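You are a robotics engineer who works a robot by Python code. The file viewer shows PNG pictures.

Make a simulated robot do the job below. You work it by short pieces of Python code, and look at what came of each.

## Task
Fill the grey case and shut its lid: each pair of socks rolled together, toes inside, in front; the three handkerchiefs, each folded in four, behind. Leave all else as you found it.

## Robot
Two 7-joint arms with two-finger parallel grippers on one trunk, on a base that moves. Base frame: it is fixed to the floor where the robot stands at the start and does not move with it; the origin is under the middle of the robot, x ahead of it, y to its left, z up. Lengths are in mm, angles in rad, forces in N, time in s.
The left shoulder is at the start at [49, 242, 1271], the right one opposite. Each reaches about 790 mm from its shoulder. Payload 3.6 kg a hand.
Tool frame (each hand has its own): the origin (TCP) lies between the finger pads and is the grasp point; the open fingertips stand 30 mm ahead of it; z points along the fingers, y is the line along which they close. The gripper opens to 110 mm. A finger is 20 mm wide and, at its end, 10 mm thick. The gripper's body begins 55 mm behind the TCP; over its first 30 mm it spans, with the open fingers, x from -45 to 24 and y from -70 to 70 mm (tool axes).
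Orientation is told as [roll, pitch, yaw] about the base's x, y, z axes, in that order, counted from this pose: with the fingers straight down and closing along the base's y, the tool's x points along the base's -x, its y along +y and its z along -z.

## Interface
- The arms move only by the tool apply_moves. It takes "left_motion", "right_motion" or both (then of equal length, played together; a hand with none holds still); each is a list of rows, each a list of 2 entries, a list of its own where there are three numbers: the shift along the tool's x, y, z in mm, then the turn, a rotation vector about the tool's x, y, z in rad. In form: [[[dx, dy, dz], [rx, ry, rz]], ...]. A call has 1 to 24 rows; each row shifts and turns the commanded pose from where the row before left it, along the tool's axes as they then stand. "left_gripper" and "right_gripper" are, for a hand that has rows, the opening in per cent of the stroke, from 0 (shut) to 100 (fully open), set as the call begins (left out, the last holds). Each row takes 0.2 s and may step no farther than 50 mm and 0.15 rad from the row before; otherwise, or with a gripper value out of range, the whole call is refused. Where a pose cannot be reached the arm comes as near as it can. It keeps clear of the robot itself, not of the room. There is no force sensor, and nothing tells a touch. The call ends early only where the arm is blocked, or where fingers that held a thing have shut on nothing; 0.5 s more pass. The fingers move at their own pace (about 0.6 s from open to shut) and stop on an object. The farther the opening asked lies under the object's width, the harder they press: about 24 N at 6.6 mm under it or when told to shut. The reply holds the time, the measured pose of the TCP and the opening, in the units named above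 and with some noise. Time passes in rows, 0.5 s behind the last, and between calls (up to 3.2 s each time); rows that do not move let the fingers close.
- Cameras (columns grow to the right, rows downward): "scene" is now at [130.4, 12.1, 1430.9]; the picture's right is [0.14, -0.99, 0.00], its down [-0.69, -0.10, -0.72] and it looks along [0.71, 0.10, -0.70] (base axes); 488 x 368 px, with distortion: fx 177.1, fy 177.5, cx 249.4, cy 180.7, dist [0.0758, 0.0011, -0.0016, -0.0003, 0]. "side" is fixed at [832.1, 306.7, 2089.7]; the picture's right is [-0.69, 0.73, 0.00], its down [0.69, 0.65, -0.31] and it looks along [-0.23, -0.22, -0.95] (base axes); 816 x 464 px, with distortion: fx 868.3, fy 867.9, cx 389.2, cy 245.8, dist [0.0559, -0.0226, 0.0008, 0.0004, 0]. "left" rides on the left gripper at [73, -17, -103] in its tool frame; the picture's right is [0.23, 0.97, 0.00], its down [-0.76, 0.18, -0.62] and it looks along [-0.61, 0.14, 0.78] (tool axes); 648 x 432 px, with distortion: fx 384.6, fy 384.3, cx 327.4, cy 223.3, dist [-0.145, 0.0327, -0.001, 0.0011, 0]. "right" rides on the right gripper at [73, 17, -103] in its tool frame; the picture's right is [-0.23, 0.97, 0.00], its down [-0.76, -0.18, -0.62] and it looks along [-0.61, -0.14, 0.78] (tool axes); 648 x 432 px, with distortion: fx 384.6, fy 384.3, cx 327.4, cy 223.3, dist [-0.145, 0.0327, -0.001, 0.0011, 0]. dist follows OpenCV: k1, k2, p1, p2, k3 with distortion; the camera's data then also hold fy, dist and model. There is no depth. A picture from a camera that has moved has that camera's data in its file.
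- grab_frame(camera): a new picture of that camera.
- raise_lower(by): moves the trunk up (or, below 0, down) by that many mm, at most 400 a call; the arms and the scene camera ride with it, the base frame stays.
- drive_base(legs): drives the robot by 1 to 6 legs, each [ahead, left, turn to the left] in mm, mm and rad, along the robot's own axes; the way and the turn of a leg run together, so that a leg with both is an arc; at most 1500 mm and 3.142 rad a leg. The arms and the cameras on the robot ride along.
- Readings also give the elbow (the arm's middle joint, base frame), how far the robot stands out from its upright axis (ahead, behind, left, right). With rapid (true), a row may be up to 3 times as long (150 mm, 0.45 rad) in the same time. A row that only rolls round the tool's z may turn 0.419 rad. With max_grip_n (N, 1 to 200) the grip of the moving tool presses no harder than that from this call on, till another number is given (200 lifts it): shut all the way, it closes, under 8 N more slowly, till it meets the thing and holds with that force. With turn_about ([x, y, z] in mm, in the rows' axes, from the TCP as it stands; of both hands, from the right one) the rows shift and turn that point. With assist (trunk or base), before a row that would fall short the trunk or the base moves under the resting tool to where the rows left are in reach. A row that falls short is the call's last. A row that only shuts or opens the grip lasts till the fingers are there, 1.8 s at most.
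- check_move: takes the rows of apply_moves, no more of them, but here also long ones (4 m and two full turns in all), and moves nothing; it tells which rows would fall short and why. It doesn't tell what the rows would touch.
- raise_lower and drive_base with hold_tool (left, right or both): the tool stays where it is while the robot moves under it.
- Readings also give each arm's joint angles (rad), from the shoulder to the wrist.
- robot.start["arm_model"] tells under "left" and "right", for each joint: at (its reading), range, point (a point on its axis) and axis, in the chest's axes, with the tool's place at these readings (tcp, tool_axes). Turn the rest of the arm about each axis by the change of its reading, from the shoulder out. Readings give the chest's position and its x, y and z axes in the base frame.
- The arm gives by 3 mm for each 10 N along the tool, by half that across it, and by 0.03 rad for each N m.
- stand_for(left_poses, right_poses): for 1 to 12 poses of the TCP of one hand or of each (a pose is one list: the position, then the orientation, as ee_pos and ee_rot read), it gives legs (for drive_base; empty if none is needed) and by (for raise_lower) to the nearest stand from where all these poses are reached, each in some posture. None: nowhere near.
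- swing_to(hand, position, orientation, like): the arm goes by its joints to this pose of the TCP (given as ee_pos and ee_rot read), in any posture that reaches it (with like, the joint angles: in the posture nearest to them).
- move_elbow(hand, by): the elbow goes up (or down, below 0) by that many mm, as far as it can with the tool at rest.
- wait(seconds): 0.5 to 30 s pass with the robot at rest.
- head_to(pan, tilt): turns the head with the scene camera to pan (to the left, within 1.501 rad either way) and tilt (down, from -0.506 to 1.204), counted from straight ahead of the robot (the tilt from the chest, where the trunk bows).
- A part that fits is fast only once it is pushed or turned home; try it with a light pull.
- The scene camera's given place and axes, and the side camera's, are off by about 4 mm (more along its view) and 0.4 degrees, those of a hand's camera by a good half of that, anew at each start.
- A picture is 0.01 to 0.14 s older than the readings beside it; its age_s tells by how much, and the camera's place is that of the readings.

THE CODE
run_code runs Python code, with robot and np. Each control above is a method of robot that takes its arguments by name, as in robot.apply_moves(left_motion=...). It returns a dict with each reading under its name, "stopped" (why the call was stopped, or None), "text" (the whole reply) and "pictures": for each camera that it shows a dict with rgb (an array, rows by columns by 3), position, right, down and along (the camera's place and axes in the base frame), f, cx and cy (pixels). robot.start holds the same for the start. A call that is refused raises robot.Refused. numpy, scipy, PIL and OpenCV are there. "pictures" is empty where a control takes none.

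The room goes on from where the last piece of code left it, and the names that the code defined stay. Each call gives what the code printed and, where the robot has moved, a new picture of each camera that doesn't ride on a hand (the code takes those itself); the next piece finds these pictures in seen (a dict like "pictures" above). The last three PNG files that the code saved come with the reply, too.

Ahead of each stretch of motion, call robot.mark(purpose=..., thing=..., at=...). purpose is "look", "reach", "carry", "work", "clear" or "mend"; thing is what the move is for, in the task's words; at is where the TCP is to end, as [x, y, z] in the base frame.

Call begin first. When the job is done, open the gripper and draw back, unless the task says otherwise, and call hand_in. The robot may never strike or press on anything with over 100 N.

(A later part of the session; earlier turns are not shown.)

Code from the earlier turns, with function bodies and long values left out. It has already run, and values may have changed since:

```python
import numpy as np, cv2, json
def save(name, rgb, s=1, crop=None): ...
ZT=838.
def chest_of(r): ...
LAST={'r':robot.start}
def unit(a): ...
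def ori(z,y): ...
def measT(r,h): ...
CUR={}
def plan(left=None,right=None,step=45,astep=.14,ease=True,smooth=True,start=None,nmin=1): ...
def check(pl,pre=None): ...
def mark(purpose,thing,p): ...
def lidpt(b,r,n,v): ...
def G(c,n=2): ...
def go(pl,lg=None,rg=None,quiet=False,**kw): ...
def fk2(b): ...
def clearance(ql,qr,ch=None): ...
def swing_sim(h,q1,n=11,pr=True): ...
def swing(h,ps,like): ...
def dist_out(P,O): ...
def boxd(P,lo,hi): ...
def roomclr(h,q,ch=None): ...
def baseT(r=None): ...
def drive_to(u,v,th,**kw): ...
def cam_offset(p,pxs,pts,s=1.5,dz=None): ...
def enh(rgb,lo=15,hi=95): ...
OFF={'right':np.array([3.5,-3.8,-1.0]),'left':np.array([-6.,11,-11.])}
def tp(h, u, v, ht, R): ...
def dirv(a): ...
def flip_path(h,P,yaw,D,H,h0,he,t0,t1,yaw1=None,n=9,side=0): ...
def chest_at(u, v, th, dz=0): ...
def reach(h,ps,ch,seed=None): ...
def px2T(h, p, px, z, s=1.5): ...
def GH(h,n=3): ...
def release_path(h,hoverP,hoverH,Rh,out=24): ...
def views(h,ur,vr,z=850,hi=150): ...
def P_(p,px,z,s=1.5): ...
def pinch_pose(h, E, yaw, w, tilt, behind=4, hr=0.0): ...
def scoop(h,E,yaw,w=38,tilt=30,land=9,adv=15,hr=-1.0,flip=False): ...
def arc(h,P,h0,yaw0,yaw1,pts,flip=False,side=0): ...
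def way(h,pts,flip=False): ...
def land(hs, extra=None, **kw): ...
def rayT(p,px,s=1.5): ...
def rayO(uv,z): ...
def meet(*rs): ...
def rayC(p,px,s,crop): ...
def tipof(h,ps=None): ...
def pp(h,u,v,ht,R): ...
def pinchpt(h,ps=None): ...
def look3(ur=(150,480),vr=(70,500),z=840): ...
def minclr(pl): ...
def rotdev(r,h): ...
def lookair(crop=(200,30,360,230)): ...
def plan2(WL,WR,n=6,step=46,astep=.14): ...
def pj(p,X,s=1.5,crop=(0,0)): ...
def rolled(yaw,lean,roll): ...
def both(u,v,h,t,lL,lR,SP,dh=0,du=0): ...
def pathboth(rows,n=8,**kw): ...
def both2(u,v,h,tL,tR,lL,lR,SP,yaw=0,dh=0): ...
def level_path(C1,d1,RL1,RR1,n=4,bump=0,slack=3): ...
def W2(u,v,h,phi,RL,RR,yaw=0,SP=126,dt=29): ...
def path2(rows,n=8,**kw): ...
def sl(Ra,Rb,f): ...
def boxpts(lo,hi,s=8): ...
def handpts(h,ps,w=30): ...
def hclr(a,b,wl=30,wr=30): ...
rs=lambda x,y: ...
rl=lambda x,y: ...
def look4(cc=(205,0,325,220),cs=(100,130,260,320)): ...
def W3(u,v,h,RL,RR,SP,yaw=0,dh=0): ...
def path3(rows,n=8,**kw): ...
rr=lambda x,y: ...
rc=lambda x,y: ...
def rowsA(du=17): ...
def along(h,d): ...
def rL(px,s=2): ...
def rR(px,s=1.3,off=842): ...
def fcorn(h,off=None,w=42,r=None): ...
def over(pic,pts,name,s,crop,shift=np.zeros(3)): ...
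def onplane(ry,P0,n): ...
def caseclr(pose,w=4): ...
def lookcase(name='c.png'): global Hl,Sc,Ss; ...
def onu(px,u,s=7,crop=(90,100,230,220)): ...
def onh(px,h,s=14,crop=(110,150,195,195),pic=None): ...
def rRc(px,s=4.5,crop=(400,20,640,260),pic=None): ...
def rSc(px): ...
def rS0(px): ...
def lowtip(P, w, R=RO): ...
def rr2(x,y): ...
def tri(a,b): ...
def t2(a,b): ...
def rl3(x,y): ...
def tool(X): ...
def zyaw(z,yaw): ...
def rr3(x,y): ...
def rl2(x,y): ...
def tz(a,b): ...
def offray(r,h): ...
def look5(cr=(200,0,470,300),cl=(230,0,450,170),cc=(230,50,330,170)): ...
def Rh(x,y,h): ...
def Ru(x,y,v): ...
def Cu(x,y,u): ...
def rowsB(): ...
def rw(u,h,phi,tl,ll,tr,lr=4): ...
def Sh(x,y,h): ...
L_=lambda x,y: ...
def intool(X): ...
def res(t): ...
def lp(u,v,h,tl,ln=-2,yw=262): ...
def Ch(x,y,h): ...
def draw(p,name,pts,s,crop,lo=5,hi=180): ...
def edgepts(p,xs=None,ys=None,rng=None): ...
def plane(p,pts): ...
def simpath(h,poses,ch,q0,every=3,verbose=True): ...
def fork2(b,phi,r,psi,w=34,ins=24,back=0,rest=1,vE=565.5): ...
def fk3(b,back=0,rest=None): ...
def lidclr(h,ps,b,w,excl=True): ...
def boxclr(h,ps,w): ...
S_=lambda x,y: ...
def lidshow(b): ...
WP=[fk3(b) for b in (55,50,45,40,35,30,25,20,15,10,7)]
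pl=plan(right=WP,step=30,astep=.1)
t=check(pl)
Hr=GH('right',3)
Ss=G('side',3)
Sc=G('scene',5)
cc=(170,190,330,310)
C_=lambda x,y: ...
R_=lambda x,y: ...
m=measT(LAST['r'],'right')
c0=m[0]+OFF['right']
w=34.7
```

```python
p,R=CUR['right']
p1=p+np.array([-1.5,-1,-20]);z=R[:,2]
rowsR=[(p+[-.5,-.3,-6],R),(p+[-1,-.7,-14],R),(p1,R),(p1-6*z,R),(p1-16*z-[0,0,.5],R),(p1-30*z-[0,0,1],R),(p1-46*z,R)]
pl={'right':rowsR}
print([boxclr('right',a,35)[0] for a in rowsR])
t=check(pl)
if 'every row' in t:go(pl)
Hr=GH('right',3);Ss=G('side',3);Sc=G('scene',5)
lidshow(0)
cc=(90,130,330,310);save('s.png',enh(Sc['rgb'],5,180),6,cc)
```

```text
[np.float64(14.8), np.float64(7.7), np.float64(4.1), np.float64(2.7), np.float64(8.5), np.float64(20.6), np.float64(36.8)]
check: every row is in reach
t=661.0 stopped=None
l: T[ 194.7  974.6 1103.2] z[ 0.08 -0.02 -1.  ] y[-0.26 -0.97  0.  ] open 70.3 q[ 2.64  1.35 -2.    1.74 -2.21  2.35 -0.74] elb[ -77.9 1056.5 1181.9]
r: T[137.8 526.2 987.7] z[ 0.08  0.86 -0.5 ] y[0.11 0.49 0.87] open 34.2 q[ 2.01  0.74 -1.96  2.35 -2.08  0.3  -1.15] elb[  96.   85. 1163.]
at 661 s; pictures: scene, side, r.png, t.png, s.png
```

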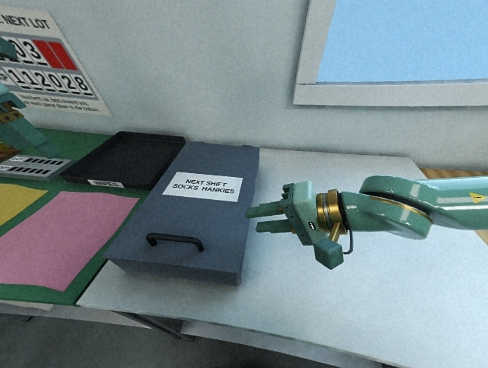

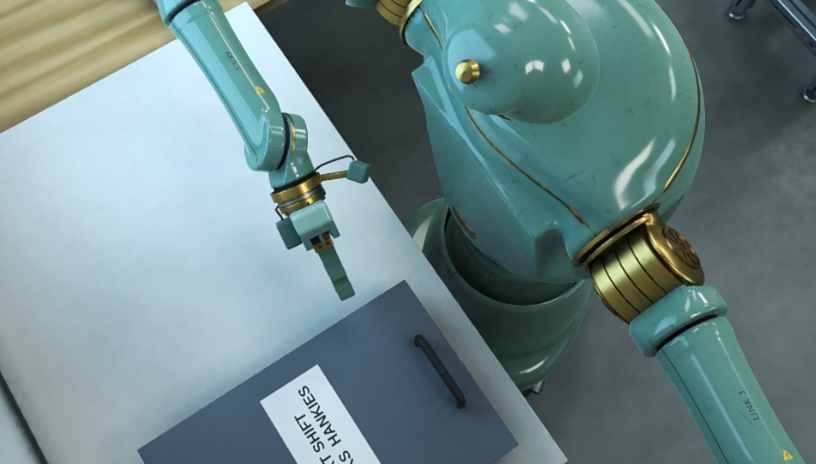

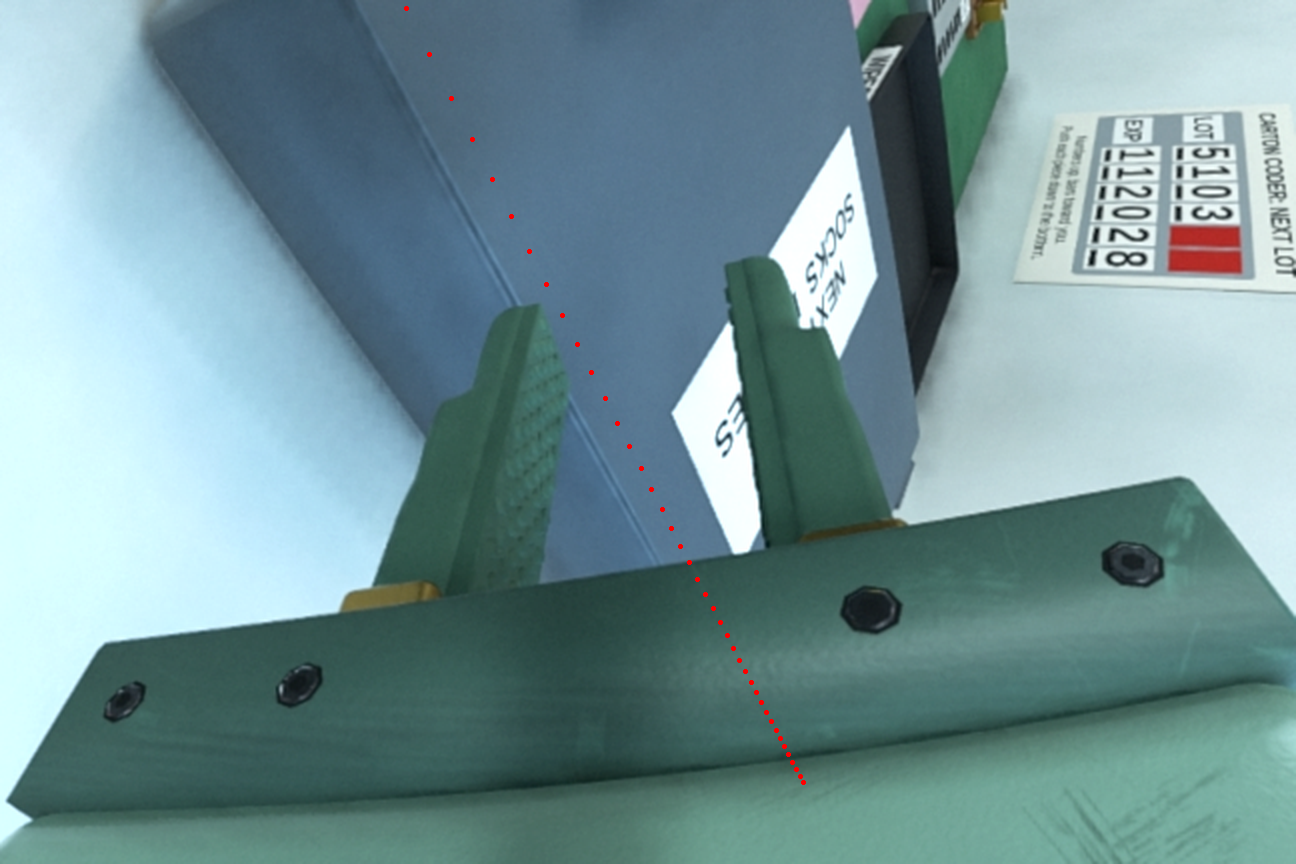

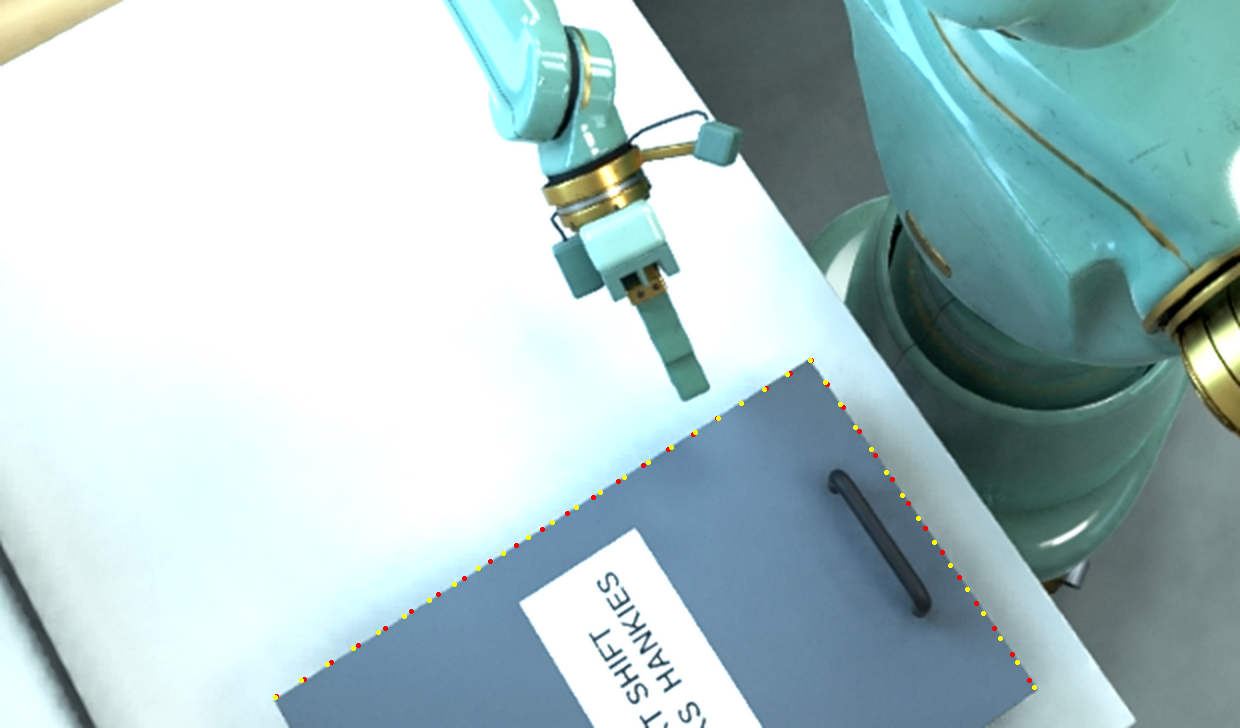

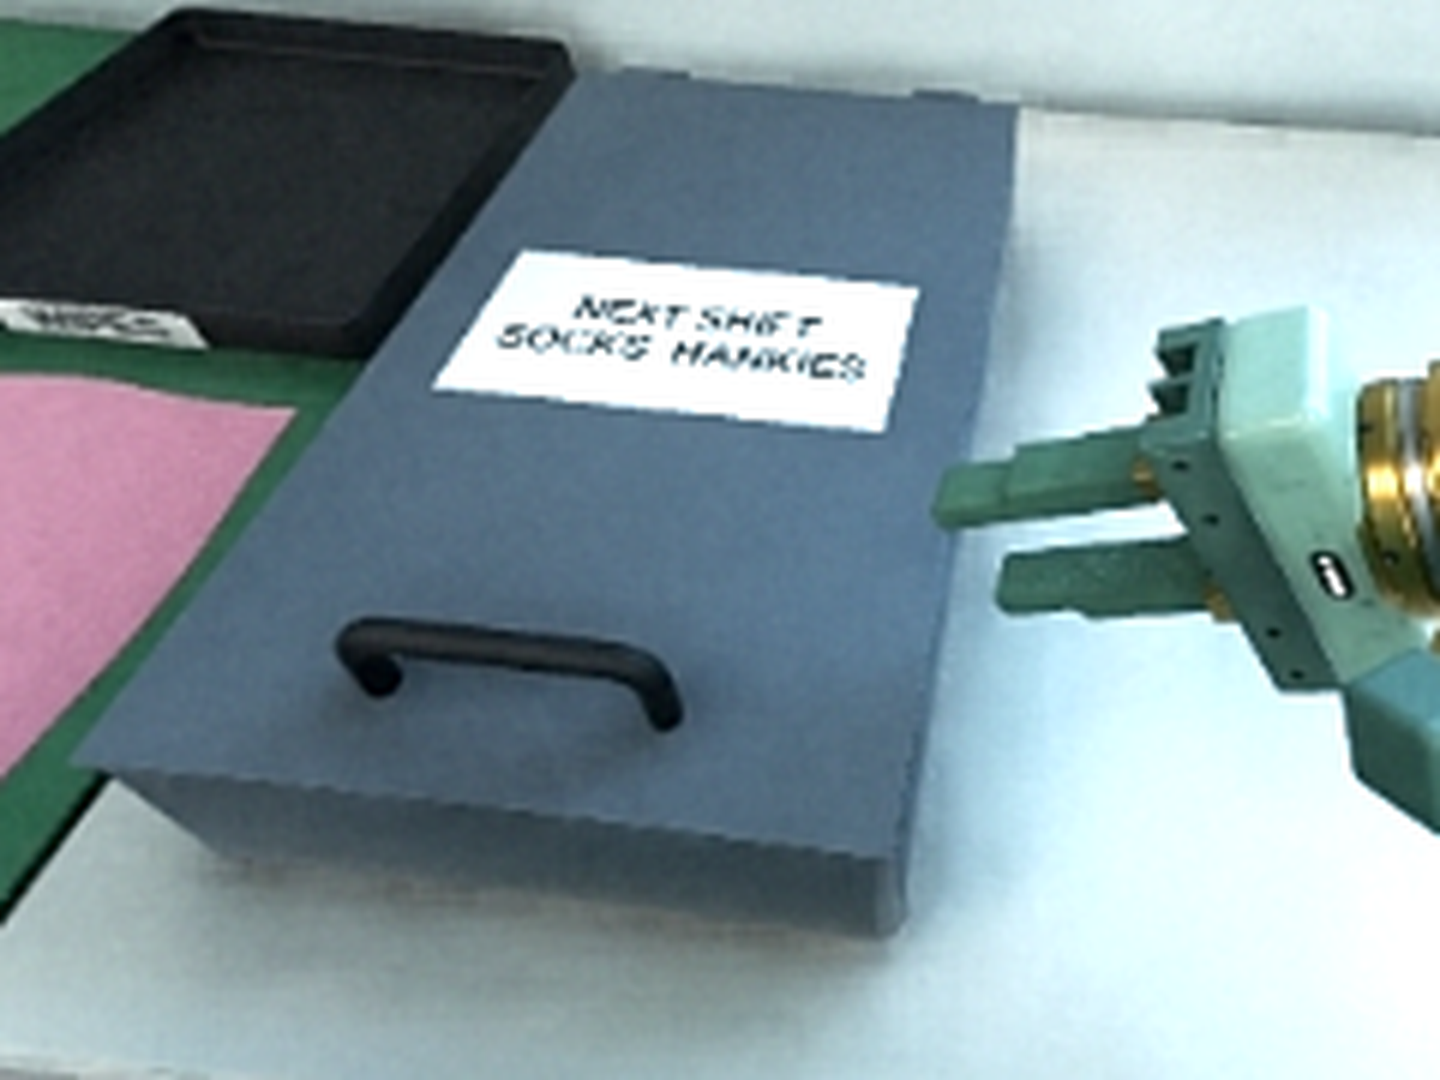

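```python
R1=ori(unit(np.array([.15,.58,-.8])),[.25,.8,.55])
tg=tp('right',205,400,215,R1)
pl=plan(right=[tg],step=36,astep=.12)
W=simpath('right',pl['right'],chest_of(LAST['r']),LAST['r']['right_joint angles'],every=2)
print([boxclr('right',a,70)[0] for a in pl['right']])
t=check(pl)
if 'every row' in t:
    mark('clear','grey case',[205,400,ZT+215]);go(pl,rg=70)
Sc=G('scene',5);save('s.png',enh(Sc['rgb'],5,200),3)
```

```text
0 [145. 511. 997.] [ 2.18  0.74 -2.08  2.35 -1.85  0.24 -1.27] 0.0 0.0 elb [  86.   84. 1201.]
2 [ 170.  456. 1033.] [ 2.38  0.86 -2.09  2.29 -1.27  0.53 -1.88] 0.0 0.0 elb [  44.   55. 1232.]
4 [ 195.  401. 1069.] [ 2.52  0.93 -2.08  2.18 -1.2   0.9  -2.09] 0.0 0.0 elb [  15.   40. 1246.]
5 [ 201.  387. 1078.] [ 2.55  0.94 -2.09  2.14 -1.19  0.98 -2.14] 0.0 0.0 elb [   9.   39. 1250.]
[np.float64(57.4), np.float64(92.8), np.float64(128.4), np.float64(159.7), np.float64(187.8), np.float64(201.8)]
check: every row is in reach
t=662.7 stopped=None
l: T[ 194.7  974.6 1103.2] z[ 0.08 -0.02 -1.  ] y[-0.26 -0.97  0.  ] open 70.3 q[ 2.62  1.35 -1.98  1.74 -2.22  2.36 -0.74] elb[ -78.  1056.4 1181.2]
r: T[ 200.9  386.1 1077.8] z[ 0.15  0.58 -0.8 ] y[0.24 0.76 0.6 ] open 70.2 q[ 2.48  0.96 -2.    2.14 -1.26  1.04 -2.12] elb[  12.8   33.6 1236.9]
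at 663 s; pictures: scene, side, s.png
```

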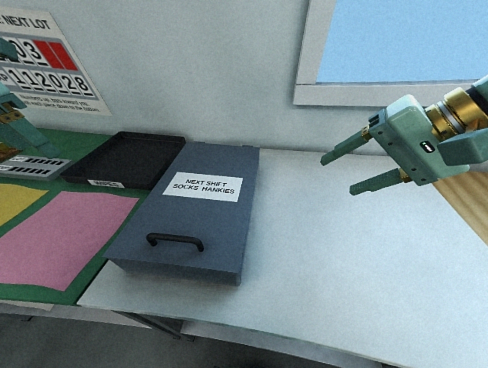

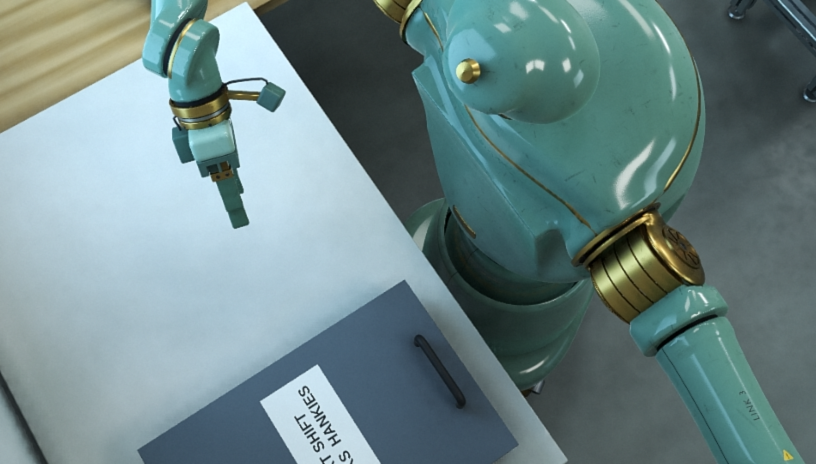

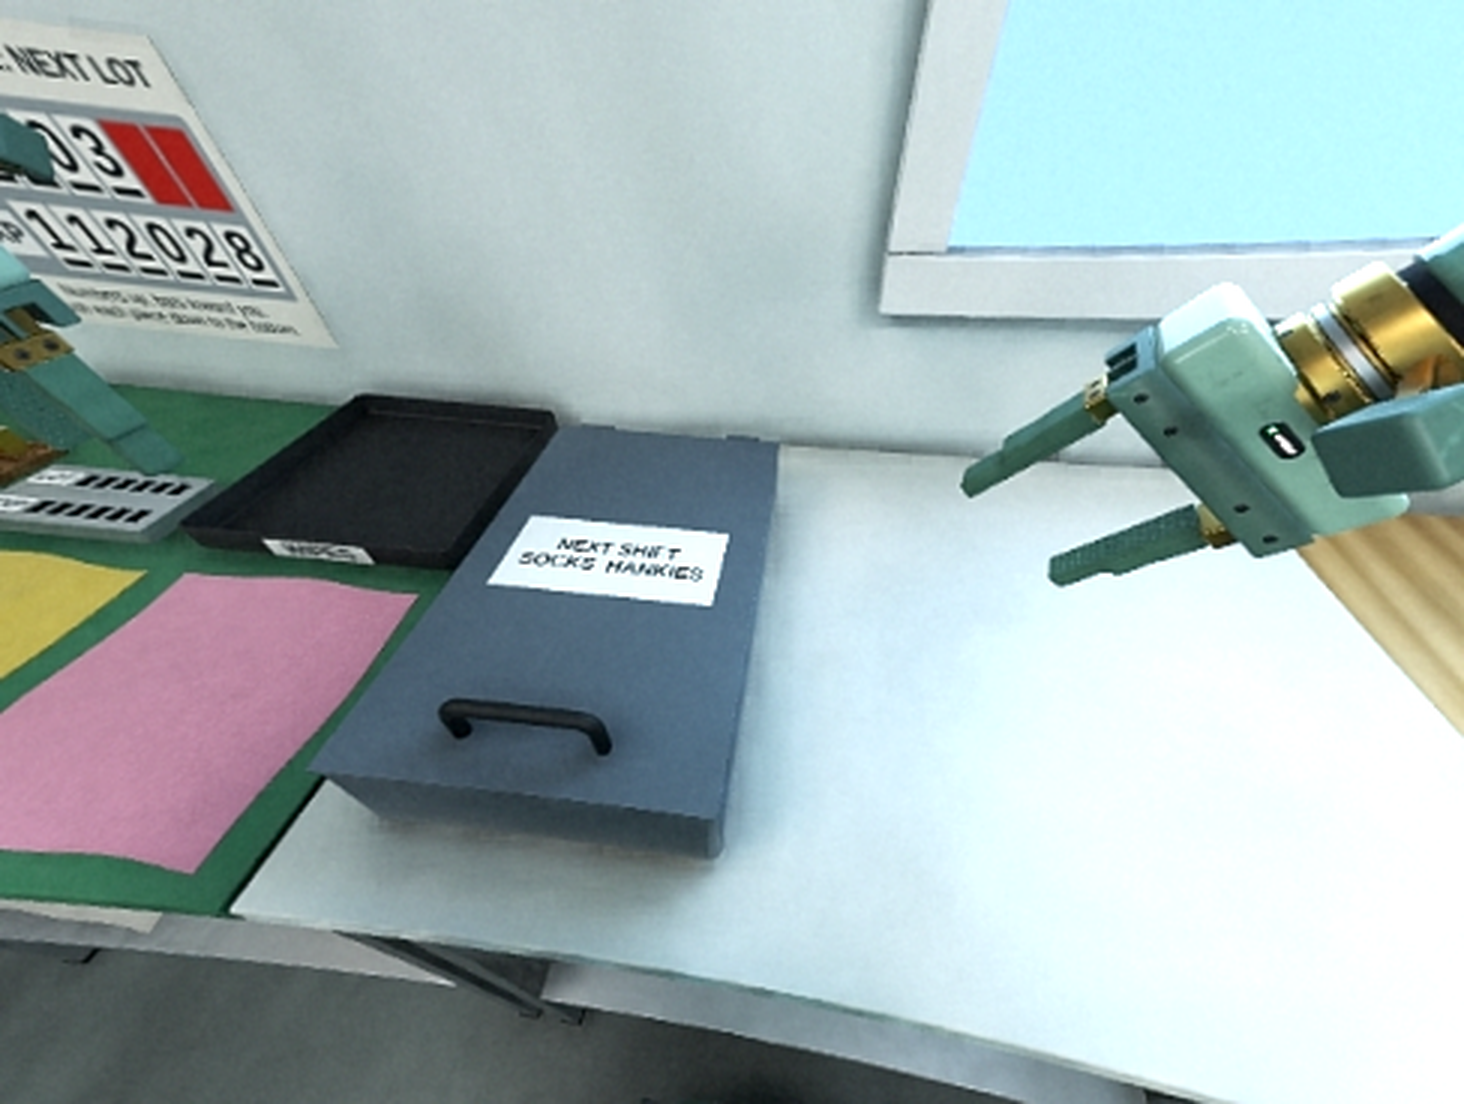

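Request:
hand_in()

```text
Handed in.
```

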